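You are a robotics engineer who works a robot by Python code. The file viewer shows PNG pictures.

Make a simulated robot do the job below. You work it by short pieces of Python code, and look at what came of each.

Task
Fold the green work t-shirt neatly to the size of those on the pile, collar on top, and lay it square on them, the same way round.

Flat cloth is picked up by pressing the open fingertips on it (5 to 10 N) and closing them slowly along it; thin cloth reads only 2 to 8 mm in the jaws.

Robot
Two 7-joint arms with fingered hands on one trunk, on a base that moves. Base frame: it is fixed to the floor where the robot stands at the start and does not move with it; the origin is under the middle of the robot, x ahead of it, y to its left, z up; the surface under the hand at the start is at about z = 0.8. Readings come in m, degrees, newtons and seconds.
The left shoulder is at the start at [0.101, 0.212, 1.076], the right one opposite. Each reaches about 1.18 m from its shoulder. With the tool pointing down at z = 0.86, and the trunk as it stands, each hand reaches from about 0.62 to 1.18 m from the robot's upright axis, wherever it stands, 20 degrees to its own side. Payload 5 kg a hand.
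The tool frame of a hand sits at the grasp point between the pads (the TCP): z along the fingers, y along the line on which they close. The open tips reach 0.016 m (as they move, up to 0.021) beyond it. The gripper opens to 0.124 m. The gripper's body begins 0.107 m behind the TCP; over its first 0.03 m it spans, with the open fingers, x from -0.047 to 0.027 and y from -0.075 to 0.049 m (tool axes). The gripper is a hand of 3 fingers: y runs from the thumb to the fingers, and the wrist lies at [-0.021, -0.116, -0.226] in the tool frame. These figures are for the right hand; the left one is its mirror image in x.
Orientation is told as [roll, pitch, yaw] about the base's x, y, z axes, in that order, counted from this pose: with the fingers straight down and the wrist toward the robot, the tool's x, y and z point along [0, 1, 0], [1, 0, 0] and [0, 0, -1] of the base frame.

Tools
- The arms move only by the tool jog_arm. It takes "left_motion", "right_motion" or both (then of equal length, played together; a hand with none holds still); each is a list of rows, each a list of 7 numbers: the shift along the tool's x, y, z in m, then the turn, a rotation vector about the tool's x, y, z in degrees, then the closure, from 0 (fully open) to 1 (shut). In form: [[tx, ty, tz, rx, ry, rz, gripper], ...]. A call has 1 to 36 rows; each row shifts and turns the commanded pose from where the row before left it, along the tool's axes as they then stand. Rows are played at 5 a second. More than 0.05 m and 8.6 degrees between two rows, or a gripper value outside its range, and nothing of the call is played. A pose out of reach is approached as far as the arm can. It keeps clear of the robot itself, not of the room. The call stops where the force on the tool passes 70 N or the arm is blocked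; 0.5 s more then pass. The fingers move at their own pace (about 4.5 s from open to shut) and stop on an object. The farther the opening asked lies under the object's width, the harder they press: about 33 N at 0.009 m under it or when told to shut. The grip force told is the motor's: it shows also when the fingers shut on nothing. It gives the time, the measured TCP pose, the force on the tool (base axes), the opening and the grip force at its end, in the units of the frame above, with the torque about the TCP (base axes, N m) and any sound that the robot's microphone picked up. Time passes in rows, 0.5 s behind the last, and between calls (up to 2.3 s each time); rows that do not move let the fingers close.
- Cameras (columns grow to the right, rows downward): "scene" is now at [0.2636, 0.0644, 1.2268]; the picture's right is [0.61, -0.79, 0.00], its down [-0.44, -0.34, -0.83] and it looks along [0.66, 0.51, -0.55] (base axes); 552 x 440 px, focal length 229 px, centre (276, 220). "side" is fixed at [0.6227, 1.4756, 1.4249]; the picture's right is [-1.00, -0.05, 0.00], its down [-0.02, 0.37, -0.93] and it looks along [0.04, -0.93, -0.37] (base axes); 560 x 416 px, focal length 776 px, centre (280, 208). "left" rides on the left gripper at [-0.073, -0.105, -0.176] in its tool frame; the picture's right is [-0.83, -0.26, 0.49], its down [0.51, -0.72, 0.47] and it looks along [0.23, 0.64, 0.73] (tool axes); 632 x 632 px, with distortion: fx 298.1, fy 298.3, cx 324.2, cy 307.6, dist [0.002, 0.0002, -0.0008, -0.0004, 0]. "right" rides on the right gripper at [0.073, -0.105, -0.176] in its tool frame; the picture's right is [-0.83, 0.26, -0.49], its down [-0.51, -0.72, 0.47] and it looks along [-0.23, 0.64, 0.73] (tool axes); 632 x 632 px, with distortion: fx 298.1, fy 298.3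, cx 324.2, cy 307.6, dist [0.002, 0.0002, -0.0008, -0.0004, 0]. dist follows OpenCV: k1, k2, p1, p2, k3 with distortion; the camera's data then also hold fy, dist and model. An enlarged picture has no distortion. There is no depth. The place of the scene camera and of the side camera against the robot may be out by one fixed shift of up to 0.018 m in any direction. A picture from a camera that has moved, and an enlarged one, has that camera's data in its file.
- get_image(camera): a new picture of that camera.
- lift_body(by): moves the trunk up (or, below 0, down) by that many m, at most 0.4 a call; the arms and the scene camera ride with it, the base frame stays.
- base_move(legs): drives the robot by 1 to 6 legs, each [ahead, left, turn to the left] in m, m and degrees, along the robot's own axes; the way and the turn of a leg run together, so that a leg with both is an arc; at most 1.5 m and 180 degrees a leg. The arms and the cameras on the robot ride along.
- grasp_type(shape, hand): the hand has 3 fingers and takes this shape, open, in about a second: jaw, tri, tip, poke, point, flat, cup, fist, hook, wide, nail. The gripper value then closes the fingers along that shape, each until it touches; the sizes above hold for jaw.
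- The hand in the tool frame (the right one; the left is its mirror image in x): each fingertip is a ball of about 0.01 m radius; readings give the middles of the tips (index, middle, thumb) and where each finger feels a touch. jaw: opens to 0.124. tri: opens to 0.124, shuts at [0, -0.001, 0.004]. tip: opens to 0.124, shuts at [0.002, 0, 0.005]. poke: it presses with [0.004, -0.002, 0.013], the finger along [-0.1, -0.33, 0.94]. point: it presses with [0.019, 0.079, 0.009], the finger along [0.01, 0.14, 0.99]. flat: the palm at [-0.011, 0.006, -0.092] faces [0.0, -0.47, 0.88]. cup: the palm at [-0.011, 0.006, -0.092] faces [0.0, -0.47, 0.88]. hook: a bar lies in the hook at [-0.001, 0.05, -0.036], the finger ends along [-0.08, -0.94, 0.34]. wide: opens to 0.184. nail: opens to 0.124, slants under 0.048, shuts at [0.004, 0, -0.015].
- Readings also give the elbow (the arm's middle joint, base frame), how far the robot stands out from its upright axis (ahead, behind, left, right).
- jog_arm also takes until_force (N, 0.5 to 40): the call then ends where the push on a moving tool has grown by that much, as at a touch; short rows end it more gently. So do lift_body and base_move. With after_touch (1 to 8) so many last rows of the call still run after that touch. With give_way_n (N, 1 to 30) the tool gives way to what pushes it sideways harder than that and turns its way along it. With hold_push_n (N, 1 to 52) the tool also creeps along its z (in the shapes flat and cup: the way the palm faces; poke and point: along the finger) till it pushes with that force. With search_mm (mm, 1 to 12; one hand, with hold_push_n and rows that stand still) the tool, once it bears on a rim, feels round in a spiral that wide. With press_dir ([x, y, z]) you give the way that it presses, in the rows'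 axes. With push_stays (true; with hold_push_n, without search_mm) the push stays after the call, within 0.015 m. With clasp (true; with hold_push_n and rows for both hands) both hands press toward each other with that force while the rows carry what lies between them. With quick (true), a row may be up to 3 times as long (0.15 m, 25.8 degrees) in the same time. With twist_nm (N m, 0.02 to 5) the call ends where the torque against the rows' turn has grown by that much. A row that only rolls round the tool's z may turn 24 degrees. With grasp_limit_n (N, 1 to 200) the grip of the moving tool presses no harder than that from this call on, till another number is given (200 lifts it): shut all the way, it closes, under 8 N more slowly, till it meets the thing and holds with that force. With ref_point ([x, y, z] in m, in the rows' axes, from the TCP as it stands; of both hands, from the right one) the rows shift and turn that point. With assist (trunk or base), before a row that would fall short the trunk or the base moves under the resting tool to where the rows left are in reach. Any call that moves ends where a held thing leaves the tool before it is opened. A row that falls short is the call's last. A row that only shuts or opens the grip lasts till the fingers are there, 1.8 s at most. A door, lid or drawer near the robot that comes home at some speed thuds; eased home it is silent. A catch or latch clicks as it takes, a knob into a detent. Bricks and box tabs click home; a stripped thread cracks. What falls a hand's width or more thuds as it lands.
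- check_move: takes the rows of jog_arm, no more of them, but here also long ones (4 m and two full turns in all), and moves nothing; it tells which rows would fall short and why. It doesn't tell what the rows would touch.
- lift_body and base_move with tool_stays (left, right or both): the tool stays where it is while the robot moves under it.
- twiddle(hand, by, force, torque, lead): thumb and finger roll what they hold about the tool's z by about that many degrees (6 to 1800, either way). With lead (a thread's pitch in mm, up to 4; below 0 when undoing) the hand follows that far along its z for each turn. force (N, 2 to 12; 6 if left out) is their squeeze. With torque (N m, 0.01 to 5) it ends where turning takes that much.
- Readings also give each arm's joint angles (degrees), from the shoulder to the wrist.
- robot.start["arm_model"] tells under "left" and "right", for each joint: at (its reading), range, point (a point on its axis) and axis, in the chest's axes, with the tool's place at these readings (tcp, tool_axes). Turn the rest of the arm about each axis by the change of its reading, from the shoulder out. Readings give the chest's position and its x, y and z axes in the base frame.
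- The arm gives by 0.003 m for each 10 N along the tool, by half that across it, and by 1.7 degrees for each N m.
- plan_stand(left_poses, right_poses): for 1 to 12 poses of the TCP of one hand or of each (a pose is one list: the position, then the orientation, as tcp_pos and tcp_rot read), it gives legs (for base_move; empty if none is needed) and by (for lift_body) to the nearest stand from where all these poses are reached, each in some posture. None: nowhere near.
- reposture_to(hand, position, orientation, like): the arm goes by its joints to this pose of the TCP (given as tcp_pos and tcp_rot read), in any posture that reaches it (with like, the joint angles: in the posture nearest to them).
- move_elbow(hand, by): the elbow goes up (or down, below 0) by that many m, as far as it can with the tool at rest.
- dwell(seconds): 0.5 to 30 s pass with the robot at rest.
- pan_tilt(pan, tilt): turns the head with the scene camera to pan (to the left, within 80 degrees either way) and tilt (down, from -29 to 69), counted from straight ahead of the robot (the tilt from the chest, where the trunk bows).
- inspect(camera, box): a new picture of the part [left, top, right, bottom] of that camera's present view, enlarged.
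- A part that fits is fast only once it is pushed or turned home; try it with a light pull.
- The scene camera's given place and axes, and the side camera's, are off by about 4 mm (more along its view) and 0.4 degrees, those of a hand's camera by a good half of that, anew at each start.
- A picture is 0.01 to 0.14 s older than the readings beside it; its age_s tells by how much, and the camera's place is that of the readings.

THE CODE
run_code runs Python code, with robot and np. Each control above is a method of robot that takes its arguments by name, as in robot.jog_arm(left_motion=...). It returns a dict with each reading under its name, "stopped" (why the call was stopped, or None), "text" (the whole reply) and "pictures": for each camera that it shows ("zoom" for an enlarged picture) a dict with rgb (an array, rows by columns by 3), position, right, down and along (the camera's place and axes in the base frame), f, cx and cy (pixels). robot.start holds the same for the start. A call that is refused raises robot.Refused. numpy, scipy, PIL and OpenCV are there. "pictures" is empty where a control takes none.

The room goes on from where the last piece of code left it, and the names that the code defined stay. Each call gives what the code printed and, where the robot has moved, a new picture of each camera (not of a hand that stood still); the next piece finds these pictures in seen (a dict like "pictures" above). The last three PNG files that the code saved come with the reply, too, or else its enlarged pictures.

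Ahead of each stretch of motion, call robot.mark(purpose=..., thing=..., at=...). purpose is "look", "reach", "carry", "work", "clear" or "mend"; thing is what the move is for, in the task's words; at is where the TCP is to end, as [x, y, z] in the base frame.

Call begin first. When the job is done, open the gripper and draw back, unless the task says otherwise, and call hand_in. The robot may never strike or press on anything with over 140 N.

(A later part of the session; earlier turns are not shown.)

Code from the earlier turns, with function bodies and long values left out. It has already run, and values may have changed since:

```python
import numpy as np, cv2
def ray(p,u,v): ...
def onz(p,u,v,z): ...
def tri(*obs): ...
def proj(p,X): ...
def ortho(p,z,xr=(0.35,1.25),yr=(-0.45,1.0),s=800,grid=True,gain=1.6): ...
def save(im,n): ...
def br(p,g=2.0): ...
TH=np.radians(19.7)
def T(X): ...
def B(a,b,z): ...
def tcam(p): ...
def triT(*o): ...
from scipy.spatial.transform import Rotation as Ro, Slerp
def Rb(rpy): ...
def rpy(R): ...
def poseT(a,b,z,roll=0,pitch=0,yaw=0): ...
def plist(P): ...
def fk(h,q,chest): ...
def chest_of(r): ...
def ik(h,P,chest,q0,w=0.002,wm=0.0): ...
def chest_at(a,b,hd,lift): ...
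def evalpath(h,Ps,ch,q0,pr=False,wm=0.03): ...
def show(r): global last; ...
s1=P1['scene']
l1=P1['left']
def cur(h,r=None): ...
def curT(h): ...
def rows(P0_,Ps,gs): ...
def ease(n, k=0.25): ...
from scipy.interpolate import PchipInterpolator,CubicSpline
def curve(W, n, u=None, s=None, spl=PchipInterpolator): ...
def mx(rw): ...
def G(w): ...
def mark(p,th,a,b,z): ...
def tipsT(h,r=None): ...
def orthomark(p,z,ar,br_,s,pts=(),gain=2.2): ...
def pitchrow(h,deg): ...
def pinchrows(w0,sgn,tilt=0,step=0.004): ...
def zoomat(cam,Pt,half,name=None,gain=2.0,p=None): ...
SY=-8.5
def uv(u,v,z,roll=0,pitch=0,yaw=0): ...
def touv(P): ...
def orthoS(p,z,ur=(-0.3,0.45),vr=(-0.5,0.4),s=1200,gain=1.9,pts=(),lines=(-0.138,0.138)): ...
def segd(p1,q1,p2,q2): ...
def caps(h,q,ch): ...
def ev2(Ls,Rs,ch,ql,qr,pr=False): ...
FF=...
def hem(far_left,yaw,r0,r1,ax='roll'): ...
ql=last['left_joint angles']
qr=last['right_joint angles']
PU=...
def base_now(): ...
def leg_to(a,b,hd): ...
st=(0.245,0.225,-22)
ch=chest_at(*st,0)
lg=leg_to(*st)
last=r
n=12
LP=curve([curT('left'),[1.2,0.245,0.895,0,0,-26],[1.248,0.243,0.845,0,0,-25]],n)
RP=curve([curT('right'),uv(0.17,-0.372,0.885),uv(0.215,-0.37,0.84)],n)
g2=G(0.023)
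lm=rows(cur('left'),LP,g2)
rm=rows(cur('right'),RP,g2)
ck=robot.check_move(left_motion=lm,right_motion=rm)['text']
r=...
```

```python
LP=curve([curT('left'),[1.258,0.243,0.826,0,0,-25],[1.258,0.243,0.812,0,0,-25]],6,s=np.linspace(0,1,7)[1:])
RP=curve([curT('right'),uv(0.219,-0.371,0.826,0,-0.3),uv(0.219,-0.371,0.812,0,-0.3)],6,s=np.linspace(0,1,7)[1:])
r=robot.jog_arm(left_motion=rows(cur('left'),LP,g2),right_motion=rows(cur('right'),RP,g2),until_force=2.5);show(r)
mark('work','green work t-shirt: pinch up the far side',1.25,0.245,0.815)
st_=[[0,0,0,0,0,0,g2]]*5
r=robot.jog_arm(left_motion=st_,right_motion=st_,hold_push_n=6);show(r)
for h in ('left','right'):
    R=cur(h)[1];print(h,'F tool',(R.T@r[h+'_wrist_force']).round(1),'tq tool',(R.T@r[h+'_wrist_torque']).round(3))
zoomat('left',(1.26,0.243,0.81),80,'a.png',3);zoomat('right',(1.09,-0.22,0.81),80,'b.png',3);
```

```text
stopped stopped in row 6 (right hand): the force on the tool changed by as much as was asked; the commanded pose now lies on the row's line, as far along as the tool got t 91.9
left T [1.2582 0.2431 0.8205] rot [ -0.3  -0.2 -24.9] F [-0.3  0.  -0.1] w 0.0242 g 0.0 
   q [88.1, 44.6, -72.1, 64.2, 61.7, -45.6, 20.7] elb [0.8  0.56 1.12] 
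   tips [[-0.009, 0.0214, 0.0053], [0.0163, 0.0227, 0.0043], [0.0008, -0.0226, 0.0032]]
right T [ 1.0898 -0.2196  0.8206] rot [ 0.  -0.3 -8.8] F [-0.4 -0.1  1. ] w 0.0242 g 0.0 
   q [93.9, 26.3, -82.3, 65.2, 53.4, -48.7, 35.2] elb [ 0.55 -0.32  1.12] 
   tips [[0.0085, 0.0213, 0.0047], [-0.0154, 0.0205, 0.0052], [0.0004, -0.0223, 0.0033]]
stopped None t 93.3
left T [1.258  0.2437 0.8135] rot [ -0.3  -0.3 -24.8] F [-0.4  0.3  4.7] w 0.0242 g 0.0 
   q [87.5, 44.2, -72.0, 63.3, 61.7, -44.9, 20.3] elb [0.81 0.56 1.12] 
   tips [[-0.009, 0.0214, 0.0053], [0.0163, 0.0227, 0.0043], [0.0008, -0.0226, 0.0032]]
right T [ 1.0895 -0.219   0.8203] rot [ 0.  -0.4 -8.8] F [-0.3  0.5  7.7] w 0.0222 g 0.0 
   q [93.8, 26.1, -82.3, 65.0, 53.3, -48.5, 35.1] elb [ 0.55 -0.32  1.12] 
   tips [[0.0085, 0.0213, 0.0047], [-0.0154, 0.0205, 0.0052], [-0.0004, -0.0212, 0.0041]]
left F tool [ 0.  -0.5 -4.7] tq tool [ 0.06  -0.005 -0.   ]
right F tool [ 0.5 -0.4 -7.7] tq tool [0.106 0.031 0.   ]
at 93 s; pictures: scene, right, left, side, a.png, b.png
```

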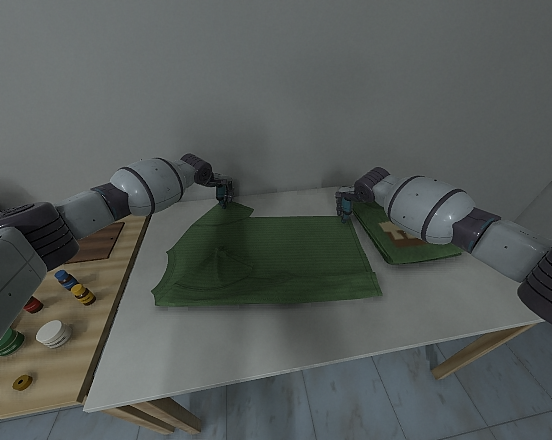

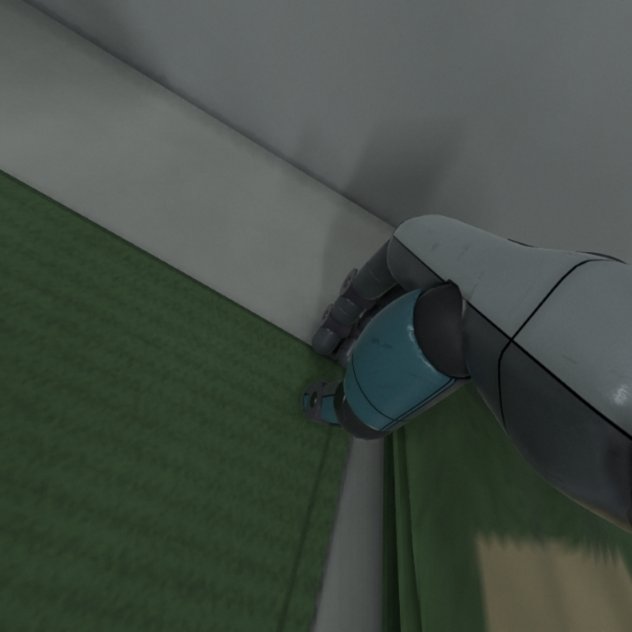

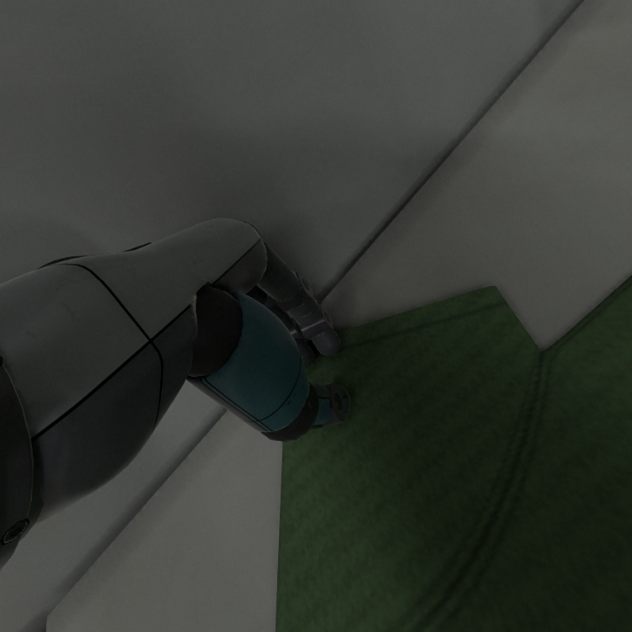

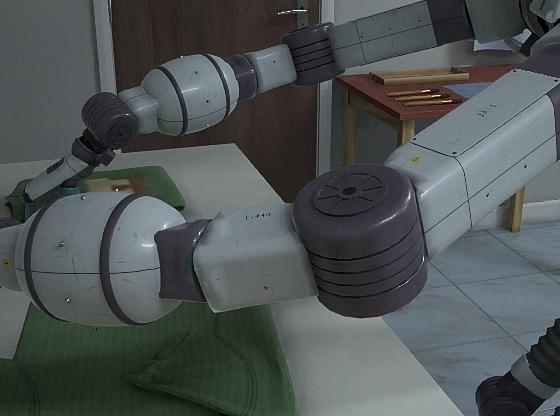

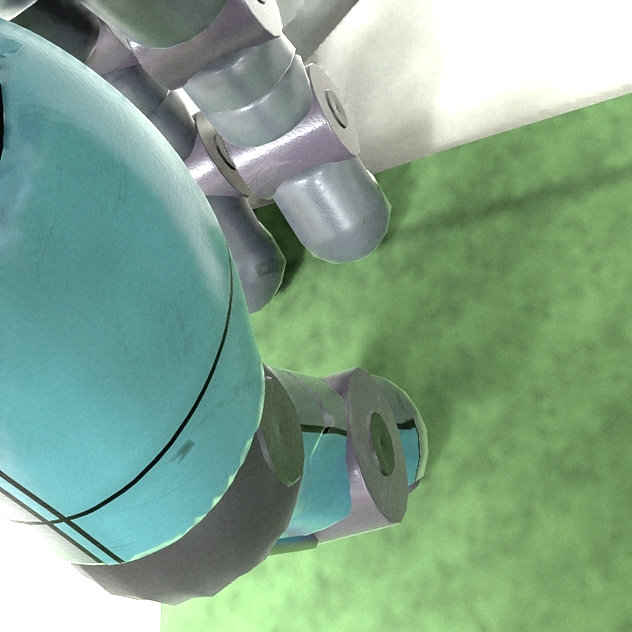

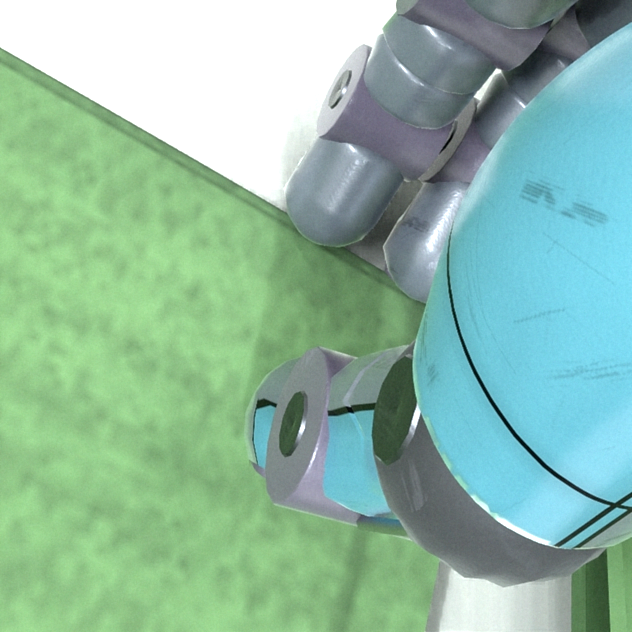

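```python
r=robot.jog_arm(left_motion=pinchrows(0.023,-1,1.3,0.0035),right_motion=pinchrows(0.023,-1,1.3,0.0035),hold_push_n=7,grasp_limit_n=15);show(r)
zoomat('left',(1.25,0.245,0.81),80,'a.png',3);zoomat('right',(1.08,-0.22,0.81),80,'b.png',3);
```

```text
stopped None t 95.7
left T [1.2503 0.2459 0.812 ] rot [ -0.5   0.9 -24.9] F [ 0.7 -1.   8.3] w 0.0101 g 14.8 
   q [87.4, 44.6, -71.8, 64.2, 62.1, -46.2, 20.4] elb [0.8  0.56 1.12] 
   tips [[-0.0072, 0.0126, 0.0045], [0.0155, 0.0108, 0.0024], [-0.0011, -0.0059, 0.0019]]
right T [ 1.0811 -0.2177  0.8184] rot [ 0.2  0.2 -8.9] F [ 2.4 -0.   8.3] w 0.0097 g 15.0 
   q [93.4, 26.9, -82.1, 66.4, 53.3, -49.2, 35.6] elb [ 0.54 -0.32  1.12] 
   tips [[0.0085, 0.0135, 0.0044], [-0.0165, 0.0109, 0.0031], [0.001, -0.0057, 0.0011]]
right_touch [[0.0127, 0.0123, 0.0154], None, None]
at 96 s; pictures: scene, right, left, side, a.png, b.png
```

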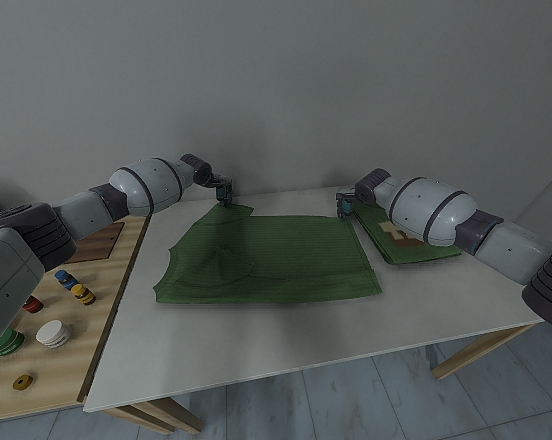

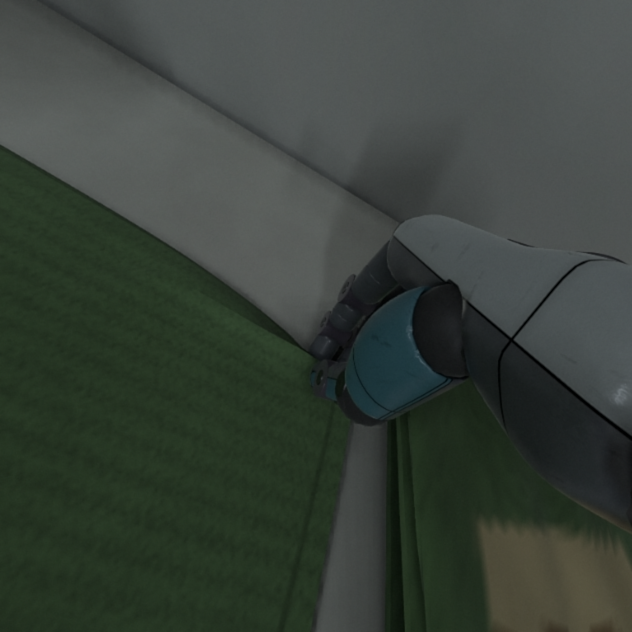

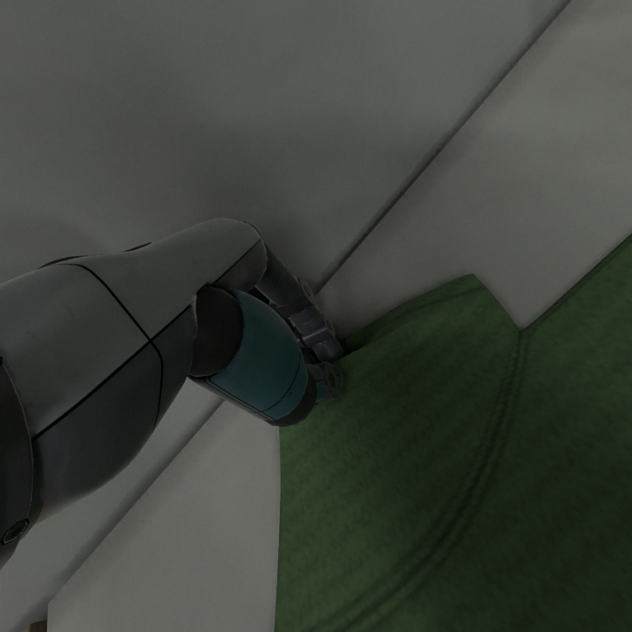

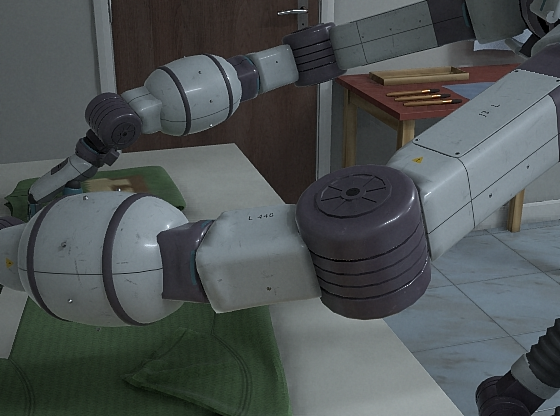

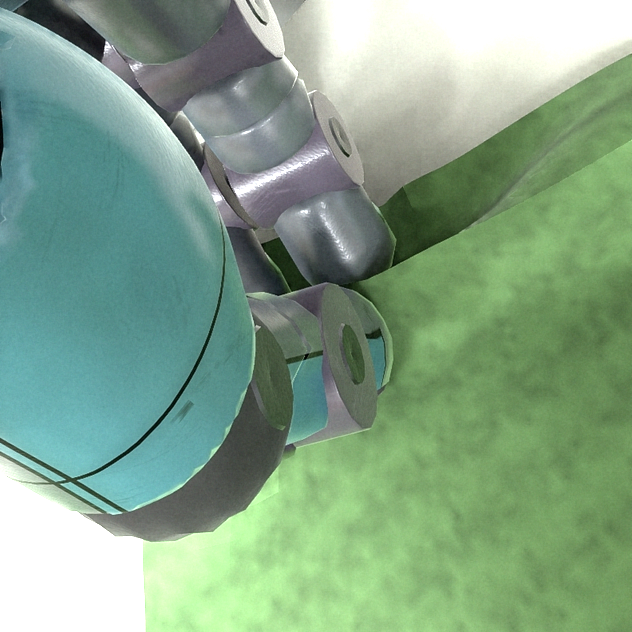

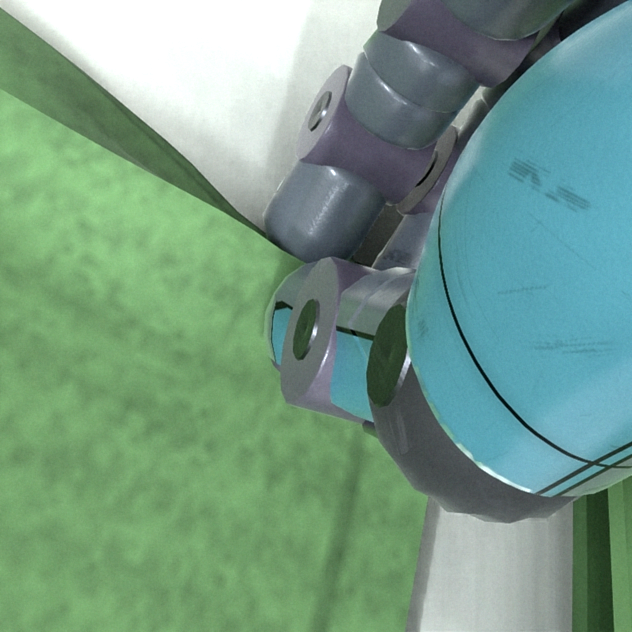

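```python
mark('work','green work t-shirt: fold the far side in',0.93,0.29,0.84)
print(touv(curT('left')),touv(curT('right')))
n=24;u_=[0,0.25,0.5,0.75,1]
LP=curve([curT('left'),uv(0.252,0.109,0.905,0,-6,-10),uv(0.145,0.107,0.948,0,-16,0),uv(0.05,0.108,0.915,0,-27,8),uv(0.0,0.11,0.845,0,-35,12)],n,u=u_,spl=CubicSpline)
RP=curve([curT('right'),uv(0.187,-0.365,0.856,0,-8,0),uv(0.146,-0.365,0.873,0,-18,0),uv(0.11,-0.366,0.862,0,-28,0),uv(0.09,-0.368,0.838,0,-35,0)],n,u=u_,spl=CubicSpline)
print(np.round([np.linalg.norm(a[0]-b[0]) for a,b in zip(LP,RP)],3))
lm=rows(cur('left'),LP,1);rm=rows(cur('right'),RP,1);print(mx(lm),mx(rm))
ck=robot.check_move(left_motion=lm,right_motion=rm)['text'];print(ck[:200])
if ck.startswith('every'):
    r=robot.jog_arm(left_motion=lm,right_motion=rm);show(r)
    zs=zoomat('scene',(0.93,0.1,0.8),135)
    save(orthoS(zs,0.806,(-0.25,0.3)),'a.png')
    zoomat('left',(0.98,0.26,0.82),170,'b.png',3);zoomat('right',(0.98,-0.18,0.82),150,'c.png',3);
```

```text
[0.30934183 0.11390542] [ 0.21054432 -0.36961325]
[0.493 0.492 0.491 0.489 0.487 0.484 0.482 0.48  0.479 0.478 0.478 0.478
 0.478 0.479 0.479 0.48  0.481 0.482 0.484 0.485 0.485 0.486 0.486 0.486]
(np.float64(0.027), np.float64(3.3)) (np.float64(0.01), np.float64(2.3))
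every row is in reach
left fingertips at the last pose, as now bent (base frame): [[0.806, 0.587, 0.844], [0.796, 0.607, 0.845], [0.787, 0.586, 0.836]]
right fingertips at the last pose, as now bent (
stopped None t 101.0
left T [0.9437 0.2874 0.8406] rot [  0.9 -34.9   3.1] F [ 0.  -0.9  0.3] w 0.0055 g 15.0 
   q [61.4, 62.6, -77.1, 127.4, -21.8, -88.3, 101.9] elb [0.68 0.72 1.08] 
   tips [[-0.0089, 0.0112, 0.004], [0.0151, 0.008, 0.0032], [-0.0004, -0.0074, 0.0009]]
right T [ 0.9616 -0.1996  0.8348] rot [ -0.5 -34.2  -8. ] F [-1.6 -0.4  0.8] w 0.009 g 14.8 
   q [68.9, 45.4, -69.4, 102.1, -11.3, -40.3, 77.4] elb [ 0.35 -0.39  1.03] 
   tips [[0.0085, 0.0135, 0.0044], [-0.0152, 0.0094, 0.0029], [0.001, -0.0057, 0.0011]]
at 101 s; pictures: scene, right, left, side, a.png, b.png, c.png
```

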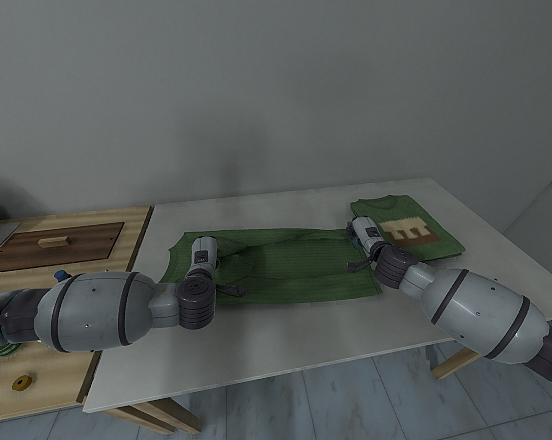

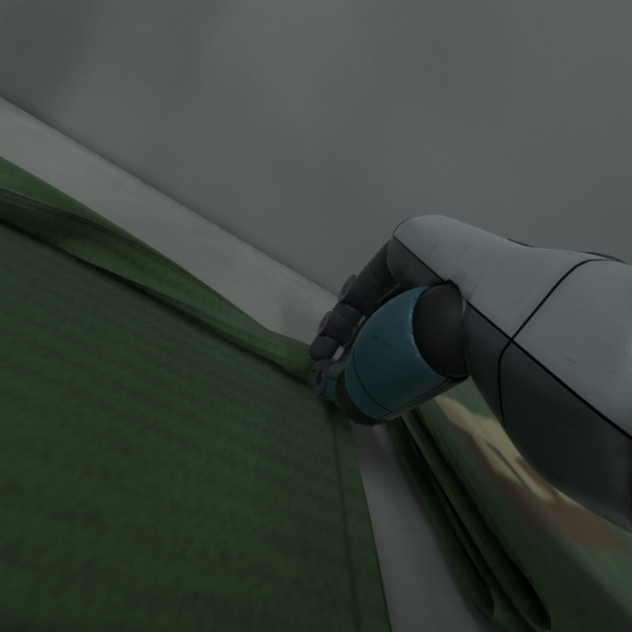

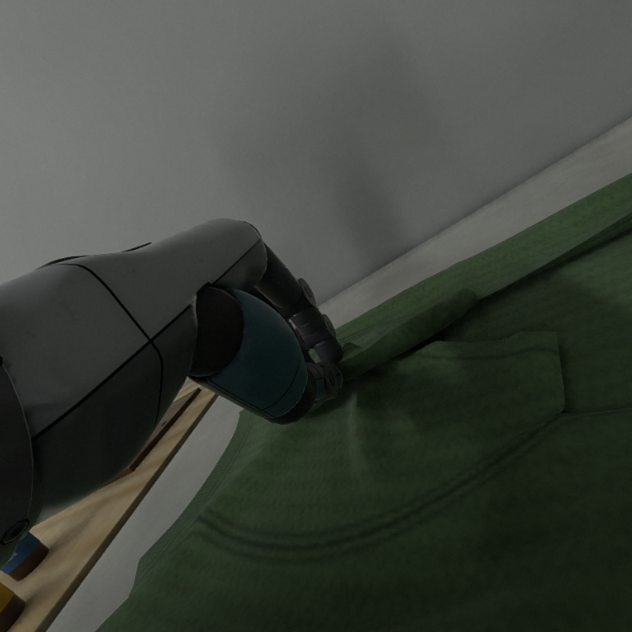

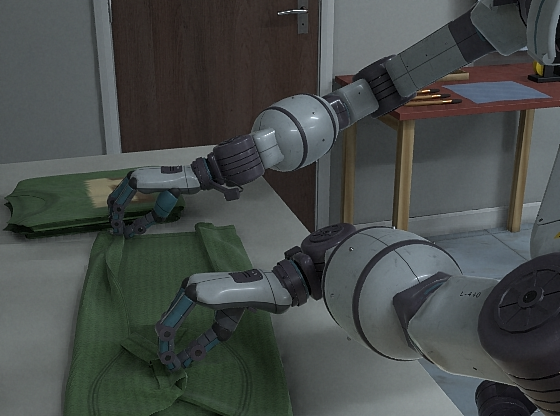

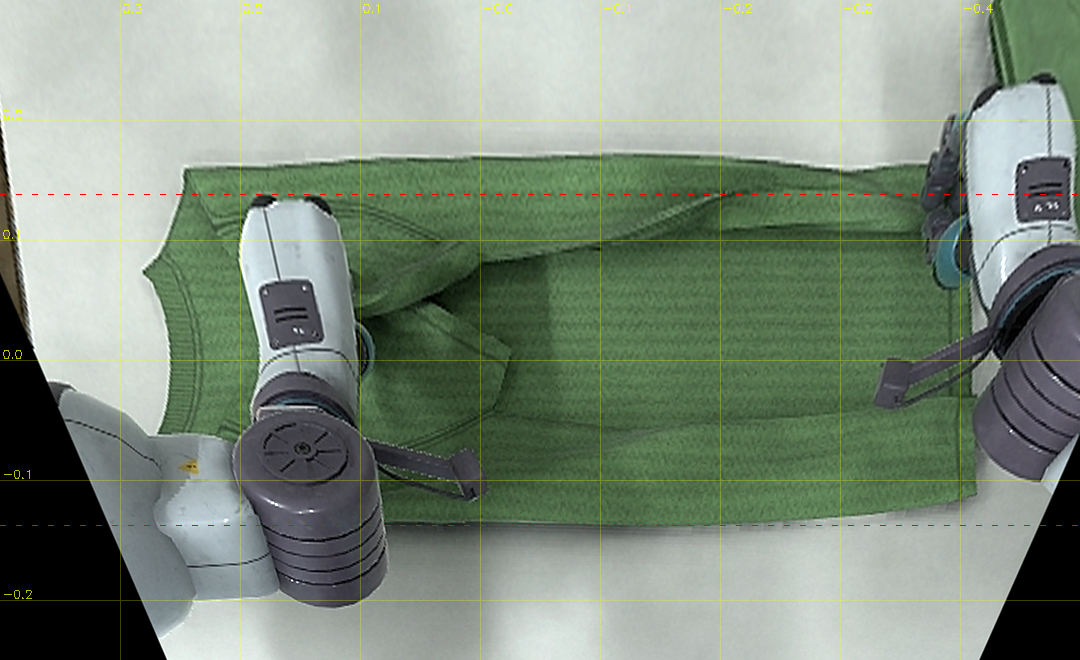

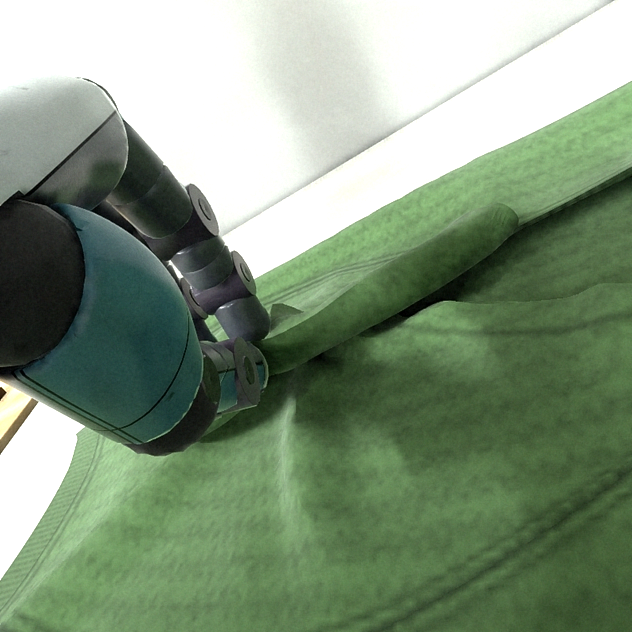

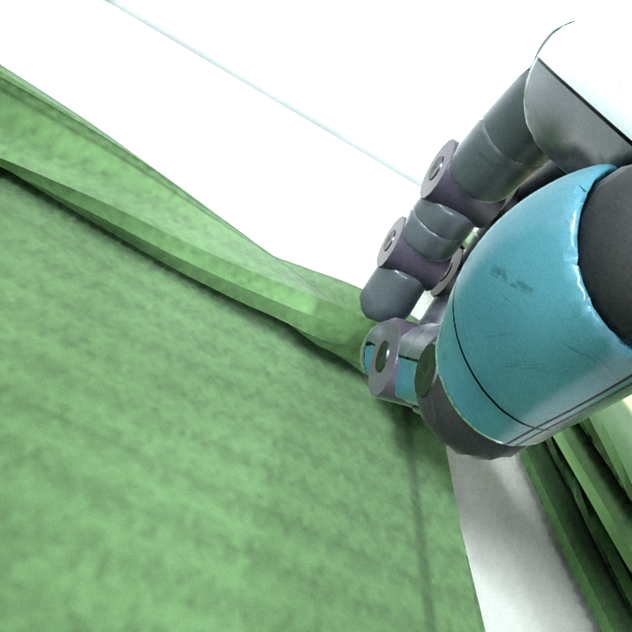

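```python
def width_check(name='a.png'):
    zz=robot.inspect(camera='side',box=[20,200,310,416])['pictures']['zoom']
    save(orthoS(zz,0.808,(-0.25,0.3),gain=2.2),name);return zz
zz=width_check();save(br(zz,2.2),'b.png')
```

```text
at 101 s; pictures: a.png, b.png
```

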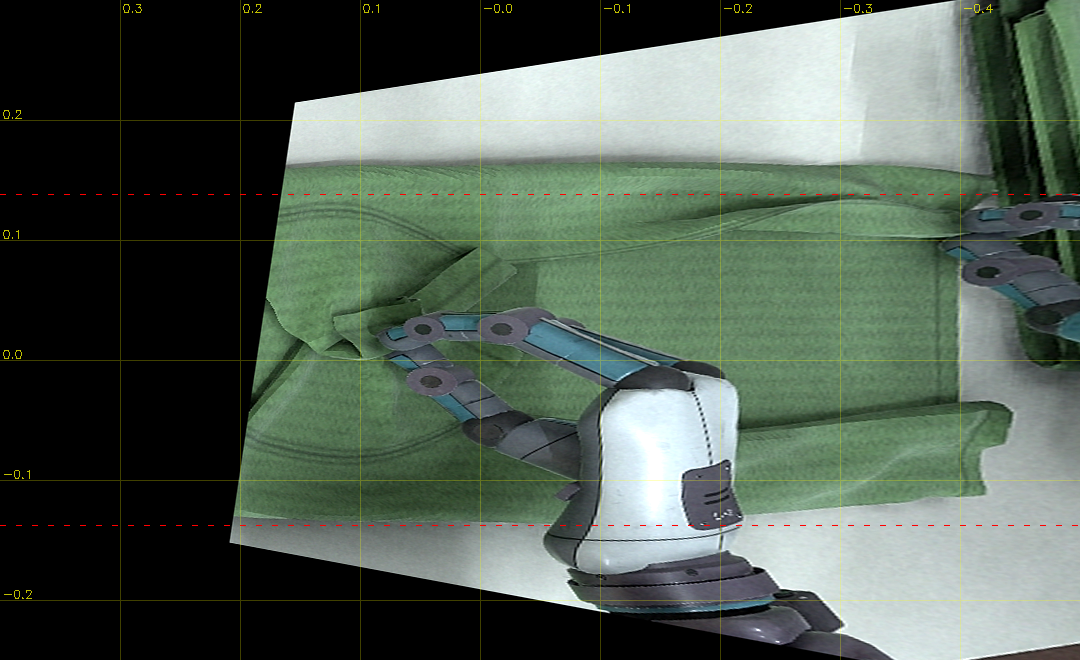

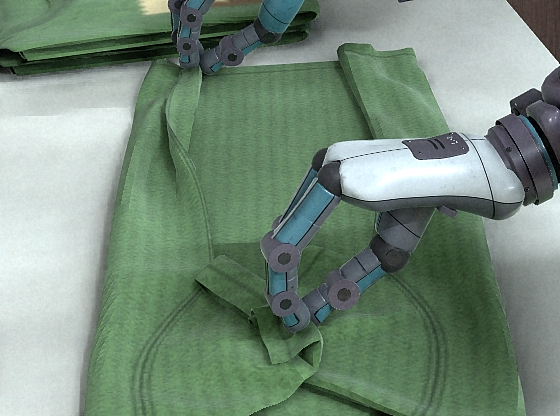

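```python
n=6
LP=curve([curT('left'),uv(-0.018,0.112,0.85,0,-36,12),uv(-0.037,0.114,0.843,0,-38,12)],n)
RP=curve([curT('right'),uv(0.08,-0.371,0.843,0,-35,0),uv(0.068,-0.373,0.839,0,-35,0)],n)
r=robot.jog_arm(left_motion=rows(cur('left'),LP,1),right_motion=rows(cur('right'),RP,1));show(r)
zz=width_check();save(br(zz,2.2),'b.png')
zs=zoomat('scene',(0.93,0.1,0.8),135);save(orthoS(zs,0.808,(-0.25,0.3)),'c.png')
```

```text
stopped None t 102.8
left T [0.9082 0.2979 0.8431] rot [ -0.1 -37.7   3.6] F [ 0.  -0.8  0.5] w 0.0055 g 15.4 
   q [58.7, 63.9, -79.4, 131.0, -28.2, -91.7, 104.5] elb [0.67 0.73 1.08] 
   tips [[-0.0089, 0.0112, 0.004], [0.0151, 0.008, 0.0032], [-0.0004, -0.0074, 0.0009]]
right T [ 0.9399 -0.2     0.8385] rot [  0.1 -35.3  -8.4] F [-1.7 -0.2  0.7] w 0.009 g 14.9 
   q [66.4, 47.5, -67.9, 105.2, -13.7, -40.5, 79.0] elb [ 0.33 -0.39  1.02] 
   tips [[0.0085, 0.0135, 0.0044], [-0.0152, 0.0094, 0.0029], [0.001, -0.0057, 0.0011]]
at 103 s; pictures: scene, right, left, side, a.png, b.png, c.png
```

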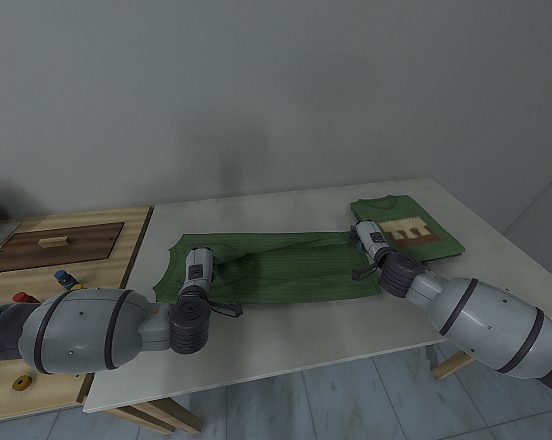

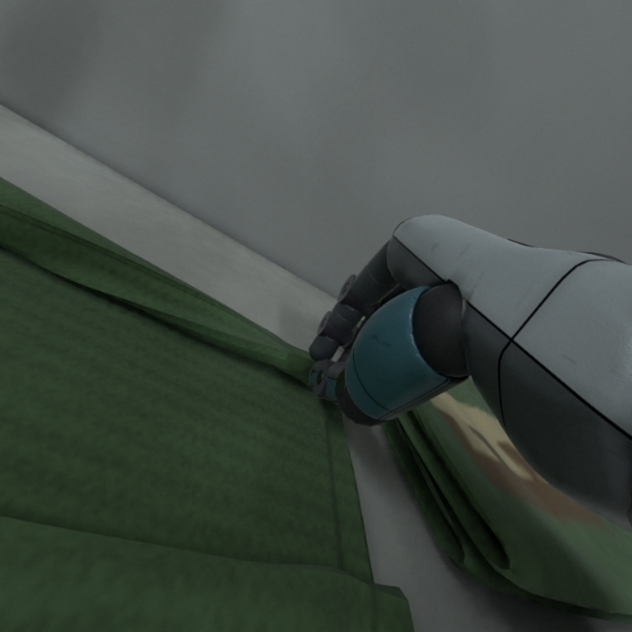

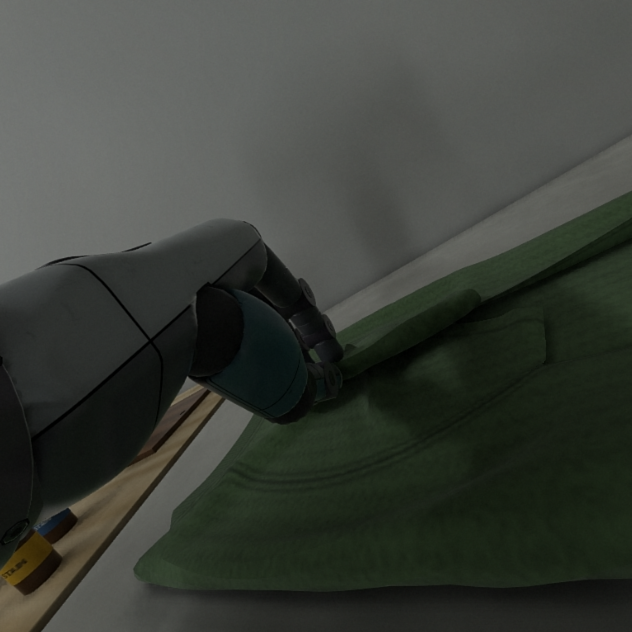

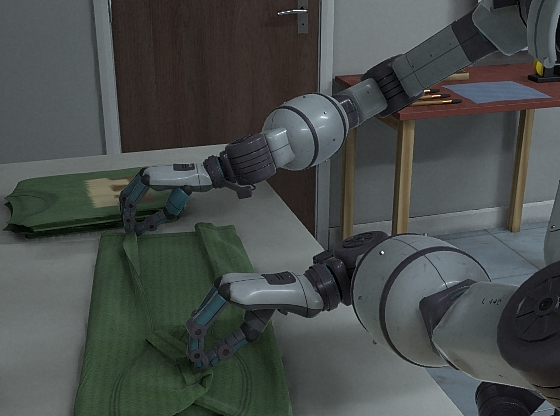

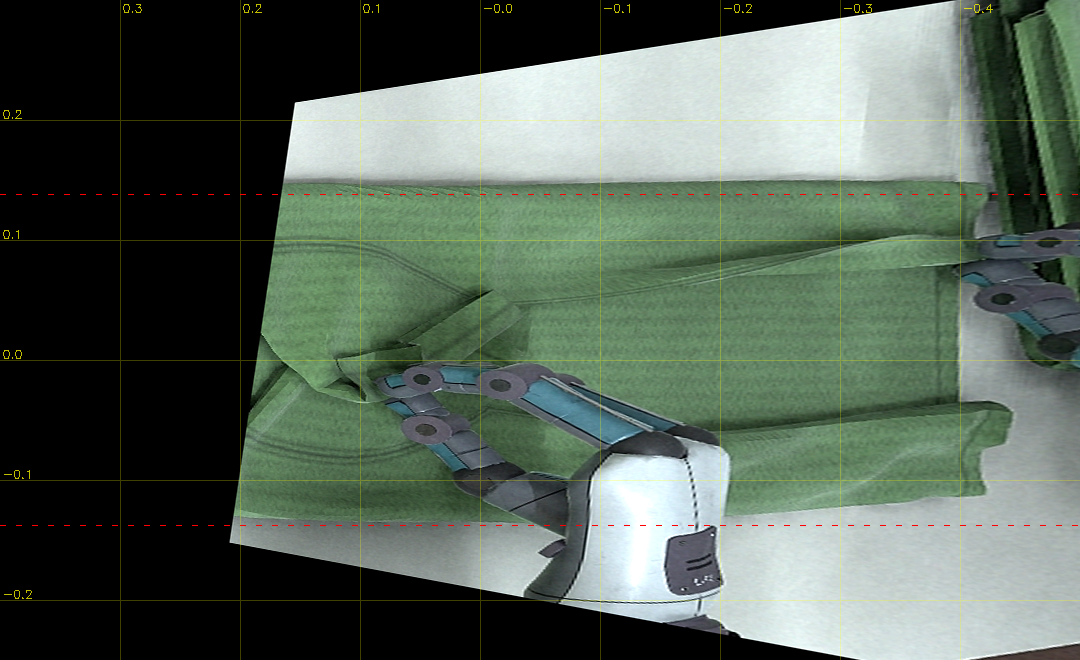

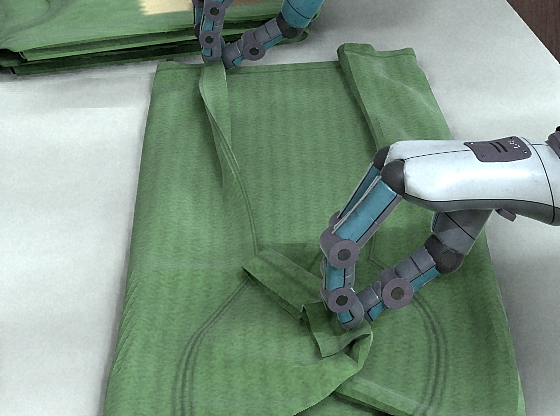

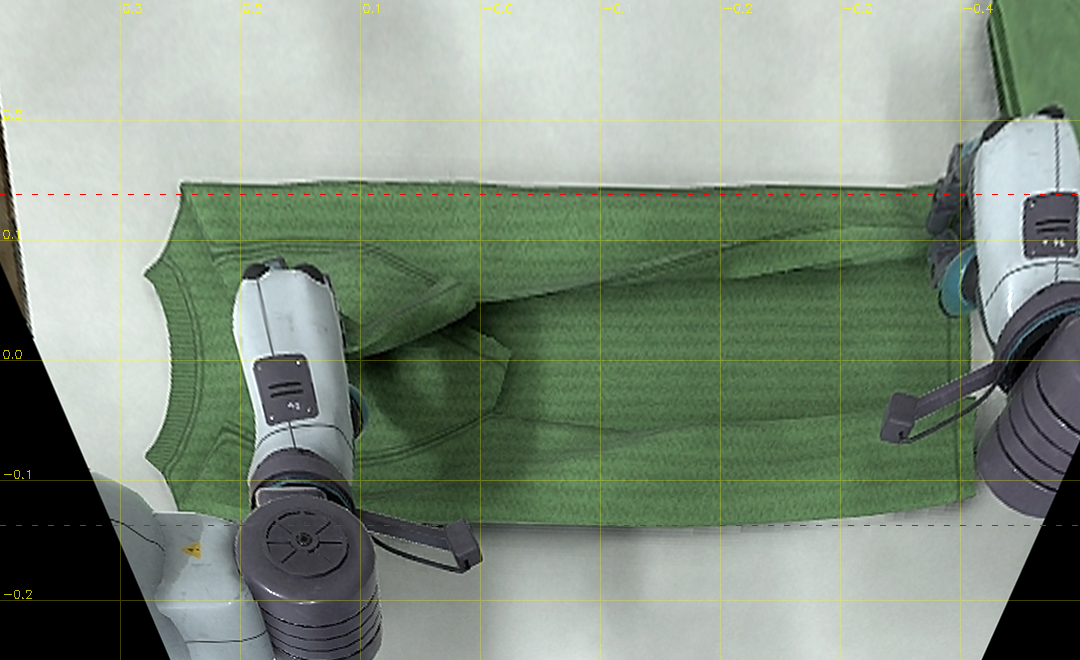

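```python
mark('clear','green work t-shirt',0.87,0.25,0.93)
go=G(0.024)
n=10
LP=curve([curT('left'),uv(-0.058,0.114,0.848,0,-26,12),uv(-0.075,0.11,0.868,0,-14,8),uv(-0.04,0.05,0.95,0,0,-15)],n)
RP=curve([curT('right'),uv(0.045,-0.373,0.843,0,-24,0),uv(0.025,-0.373,0.865,0,-12,4),uv(-0.06,-0.385,0.92,0,0,22)],n)
lm=[[0,0.005,-0.002,0,0,0,go]]+rows(cur('left'),LP,go);rm=[[0,0.005,-0.002,0,0,0,go]]+rows(cur('right'),RP,go);print(mx(lm),mx(rm))
r=robot.jog_arm(left_motion=lm,right_motion=rm);show(r)
zz=width_check();save(br(zz,2.2),'b.png')
zs=zoomat('scene',(0.93,0.1,0.8),135);save(orthoS(zs,0.808,(-0.25,0.3)),'c.png')
```

```text
(np.float64(0.028), np.float64(8.3)) (np.float64(0.026), np.float64(7.7))
stopped None t 106.0
left T [0.8972 0.2346 0.9552] rot [  0.2  -0.4 -23.7] F [-0.3 -0.2 -0.1] w 0.0226 g 0.0 
   q [80.7, 68.7, -66.1, 132.4, 43.3, -73.8, 63.3] elb [0.71 0.73 1.17] 
   tips [[-0.0087, 0.0209, 0.0044], [0.0157, 0.0223, 0.0048], [0.0001, -0.0235, 0.0044]]
right T [ 0.8141 -0.1927  0.9252] rot [ 0.1  0.2 13.3] F [-0.6 -0.2  0. ] w 0.0226 g 0.0 
   q [94.8, 59.0, -81.8, 115.0, 62.2, -52.4, 26.2] elb [ 0.32 -0.46  1.19] 
   tips [[0.0092, 0.0213, 0.0055], [-0.0156, 0.0216, 0.0047], [-0.0001, -0.0226, 0.004]]
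at 106 s; pictures: scene, right, left, side, a.png, b.png, c.png
```

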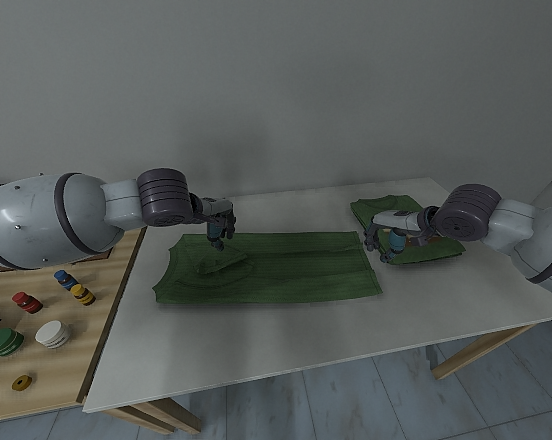

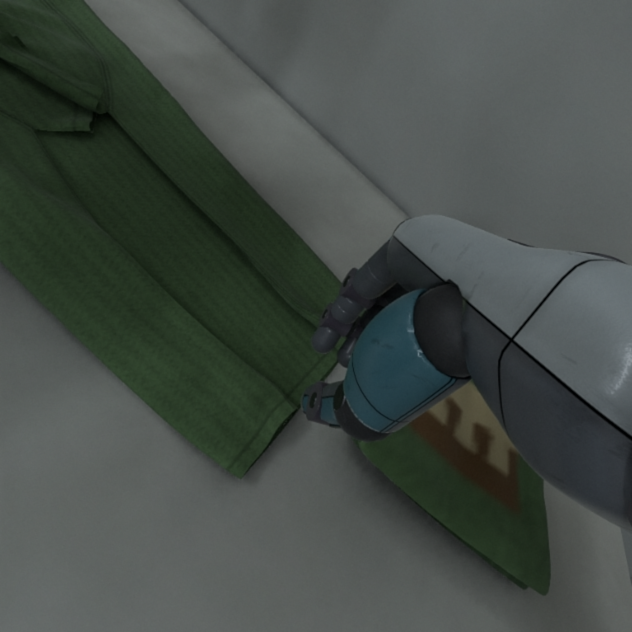

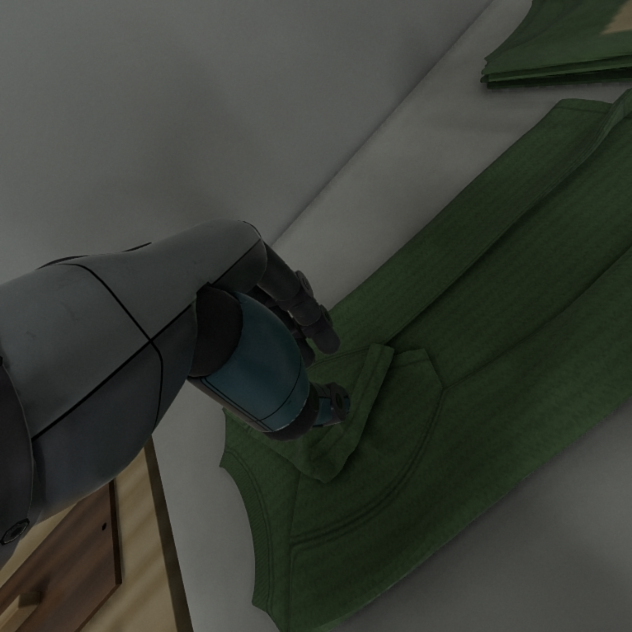

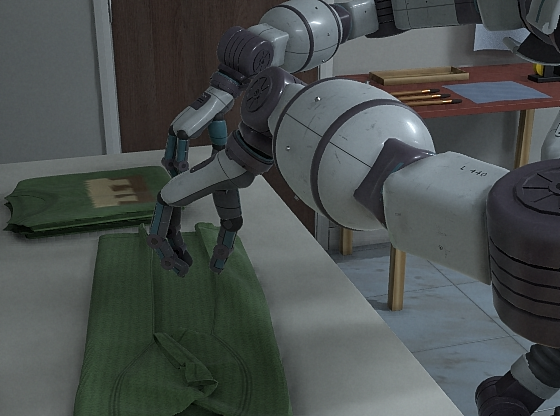

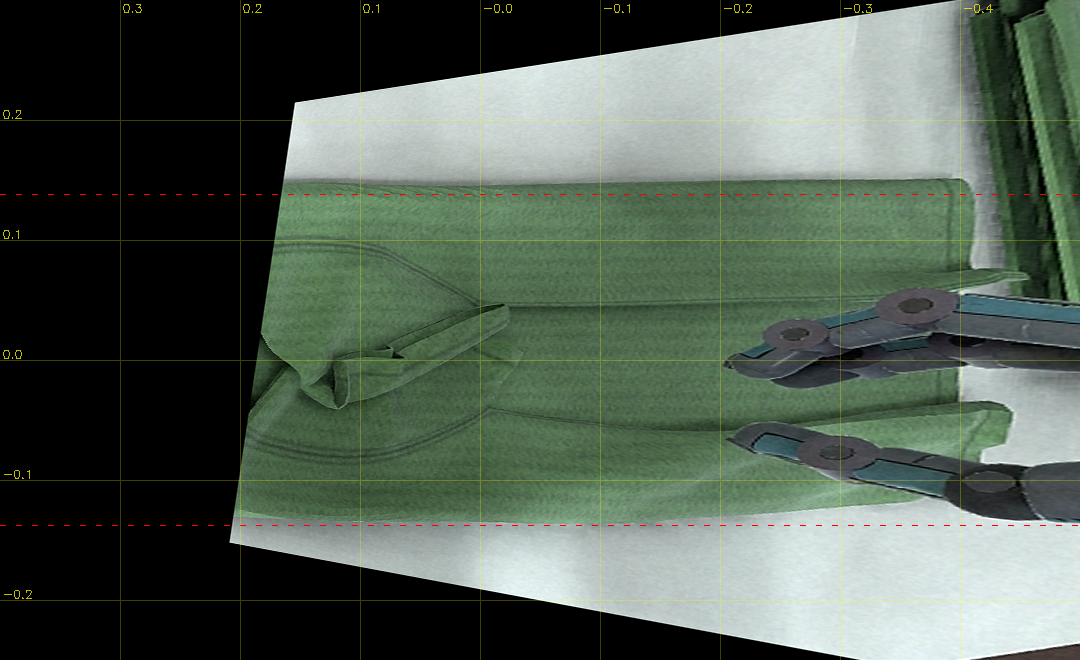

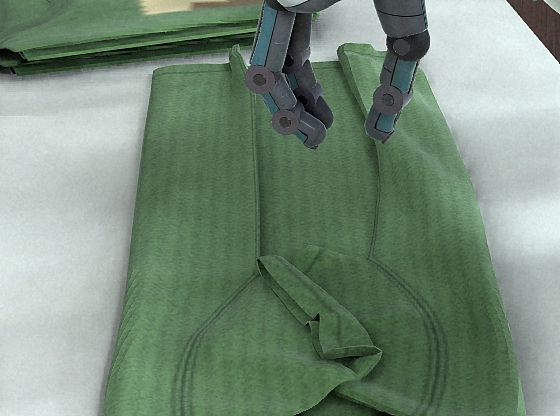

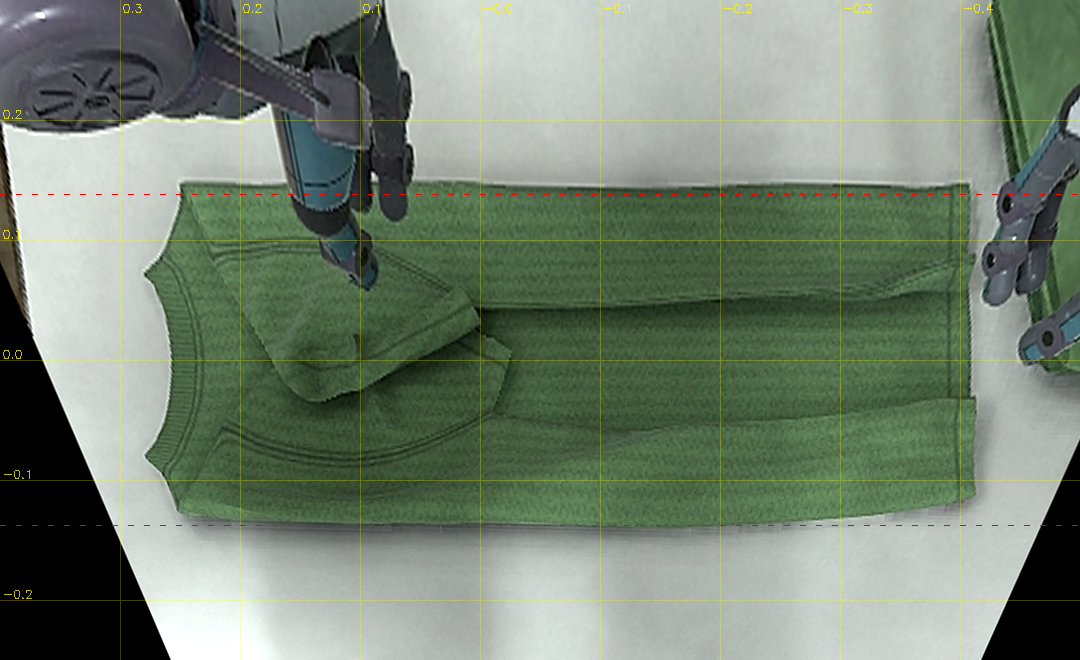

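```python
c3=uv(0.0,0.09,0.82)[:3]
za=zoomat('left',c3,110,'a.png',3.2);zb=zoomat('scene',c3,36,'b.png',2.4);zc=zoomat('side',c3,60,'c.png',2.4)
```

```text
at 106 s; pictures: a.png, b.png, c.png
```

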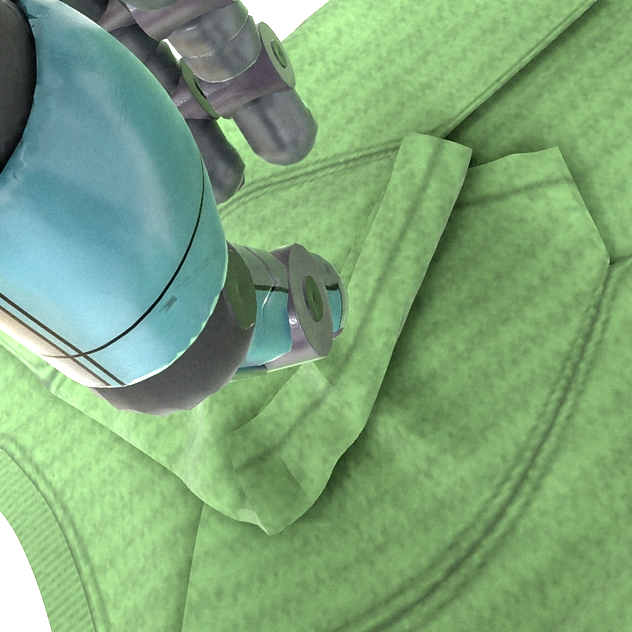

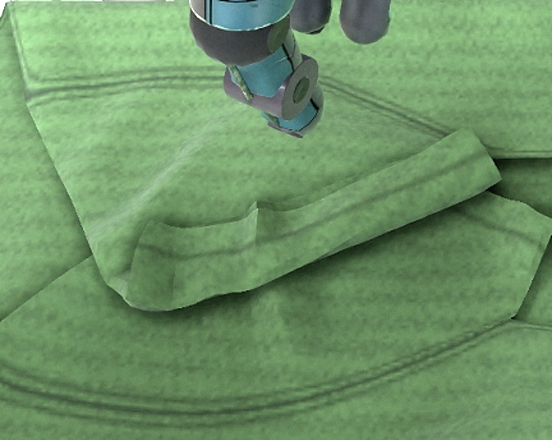

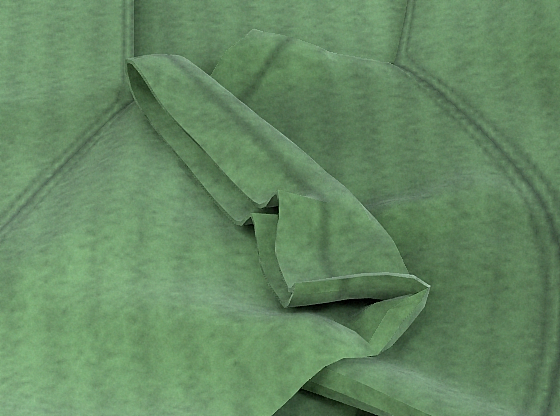

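```python
def tuv(*o):
    x,e=triT(*o);return touv(x).round(3),round(float(x[2]),3),e
print('low corner',tuv((zb,467,129),(zc,128,58)),tuv((za,407,133),(zb,467,129)))
print('spike',tuv((zb,258,202),(zc,278,194)))
print('top corner',tuv((zb,148,222),(zc,289,293)),tuv((za,226,436),(zb,148,222)))
print('tip',tuv((zb,130,305),(zc,429,286)))
print('near armpit',tuv((zb,513,318),(zc,397,64)),tuv((za,609,264),(zb,513,318)))
print('near cuff corner',tuv((za,557,148),(zc,253,30)))
```

```text
low corner (array([0.044, 0.013]), 0.829, [0.0012, 0.0012]) (array([0.01 , 0.011]), 0.864, [0.0037, 0.0037])
spike (array([0.002, 0.098]), 0.831, [0.0007, 0.0007])
top corner (array([-0.002,  0.144]), 0.827, [0.0015, 0.0015]) (array([-0.031,  0.129]), 0.861, [0.0014, 0.0014])
tip (array([-0.041,  0.143]), 0.824, [0.0017, 0.0017])
near armpit (array([-0.04, -0.01]), 0.806, [0.0003, 0.0003]) (array([-0.059, -0.01 ]), 0.83, [0.0037, 0.0037])
near cuff corner (array([-0.001, -0.027]), 0.808, [0.0074, 0.0074])
at 106 s; pictures: none, as the robot has not moved
```

```python
def uvR(u,v,z,rr,yw):
    R=Ro.from_euler('z',SY,degrees=True)*Ro.from_euler('x',-rr,degrees=True)*Ro.from_euler('z',yw,degrees=True)
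    return uv(u,v,z)[:3]+list(R.as_euler('xyz',degrees=True))
def hempath(uL,uR,yL,yR,r1,v0=-0.375,v1=0.19):
    K=((v0,0.822,0),(-0.27,0.96,0.2),(-0.08,1.055,0.5),(0.09,0.965,0.8),(v1,0.855,1))
    return [uvR(uL,v,z,r1*k,yL) for v,z,k in K],[uvR(uR,v,z,r1*k,yR) for v,z,k in K]
ch=chest_of(last);ql=last['left_joint angles'];qr=last['right_joint angles']
for yL,yR,uL,uR in ((-45,45,0.118,-0.083),(-60,60,0.12,-0.086),(-75,75,0.123,-0.088),(-60,40,0.12,-0.083)):
  for r1 in (30,45):
    HL,HR=hempath(uL,uR,yL,yR,r1)
    A=[poseT(*uvR(uL,-0.38,0.86,0,yL))]+[poseT(*w) for w in HL];Bp=[poseT(*uvR(uR,-0.38,0.86,0,yR))]+[poseT(*w) for w in HR]
    ck=robot.check_move(left_motion=rows(cur('left'),A,0.8),right_motion=rows(cur('right'),Bp,0.8))['text']
    print(yL,yR,r1,ev2(HL,HR,ch,ql,qr),ck.split('fingertips')[0][:330])
```

```text
-45 45 30 (0.0, 7, 0.029) every row is in reach
left 
-45 45 45 (0.013, 2, 0.029) every row is in reach
left 
-60 60 30 (0.0, 8, 0.052) every row is in reach
left 
-60 60 45 (0.009, 2, 0.03) every row is in reach
left 
-75 75 30 (0.0, 8, 0.053) every row is in reach
left 
-75 75 45 (0.012, 2, 0.033) every row is in reach
left 
-60 40 30 (0.0, 6, 0.053) every row is in reach
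left 
-60 40 45 (0.015, 2, 0.035) every row is in reach
left
at 106 s; pictures: scene, side
```

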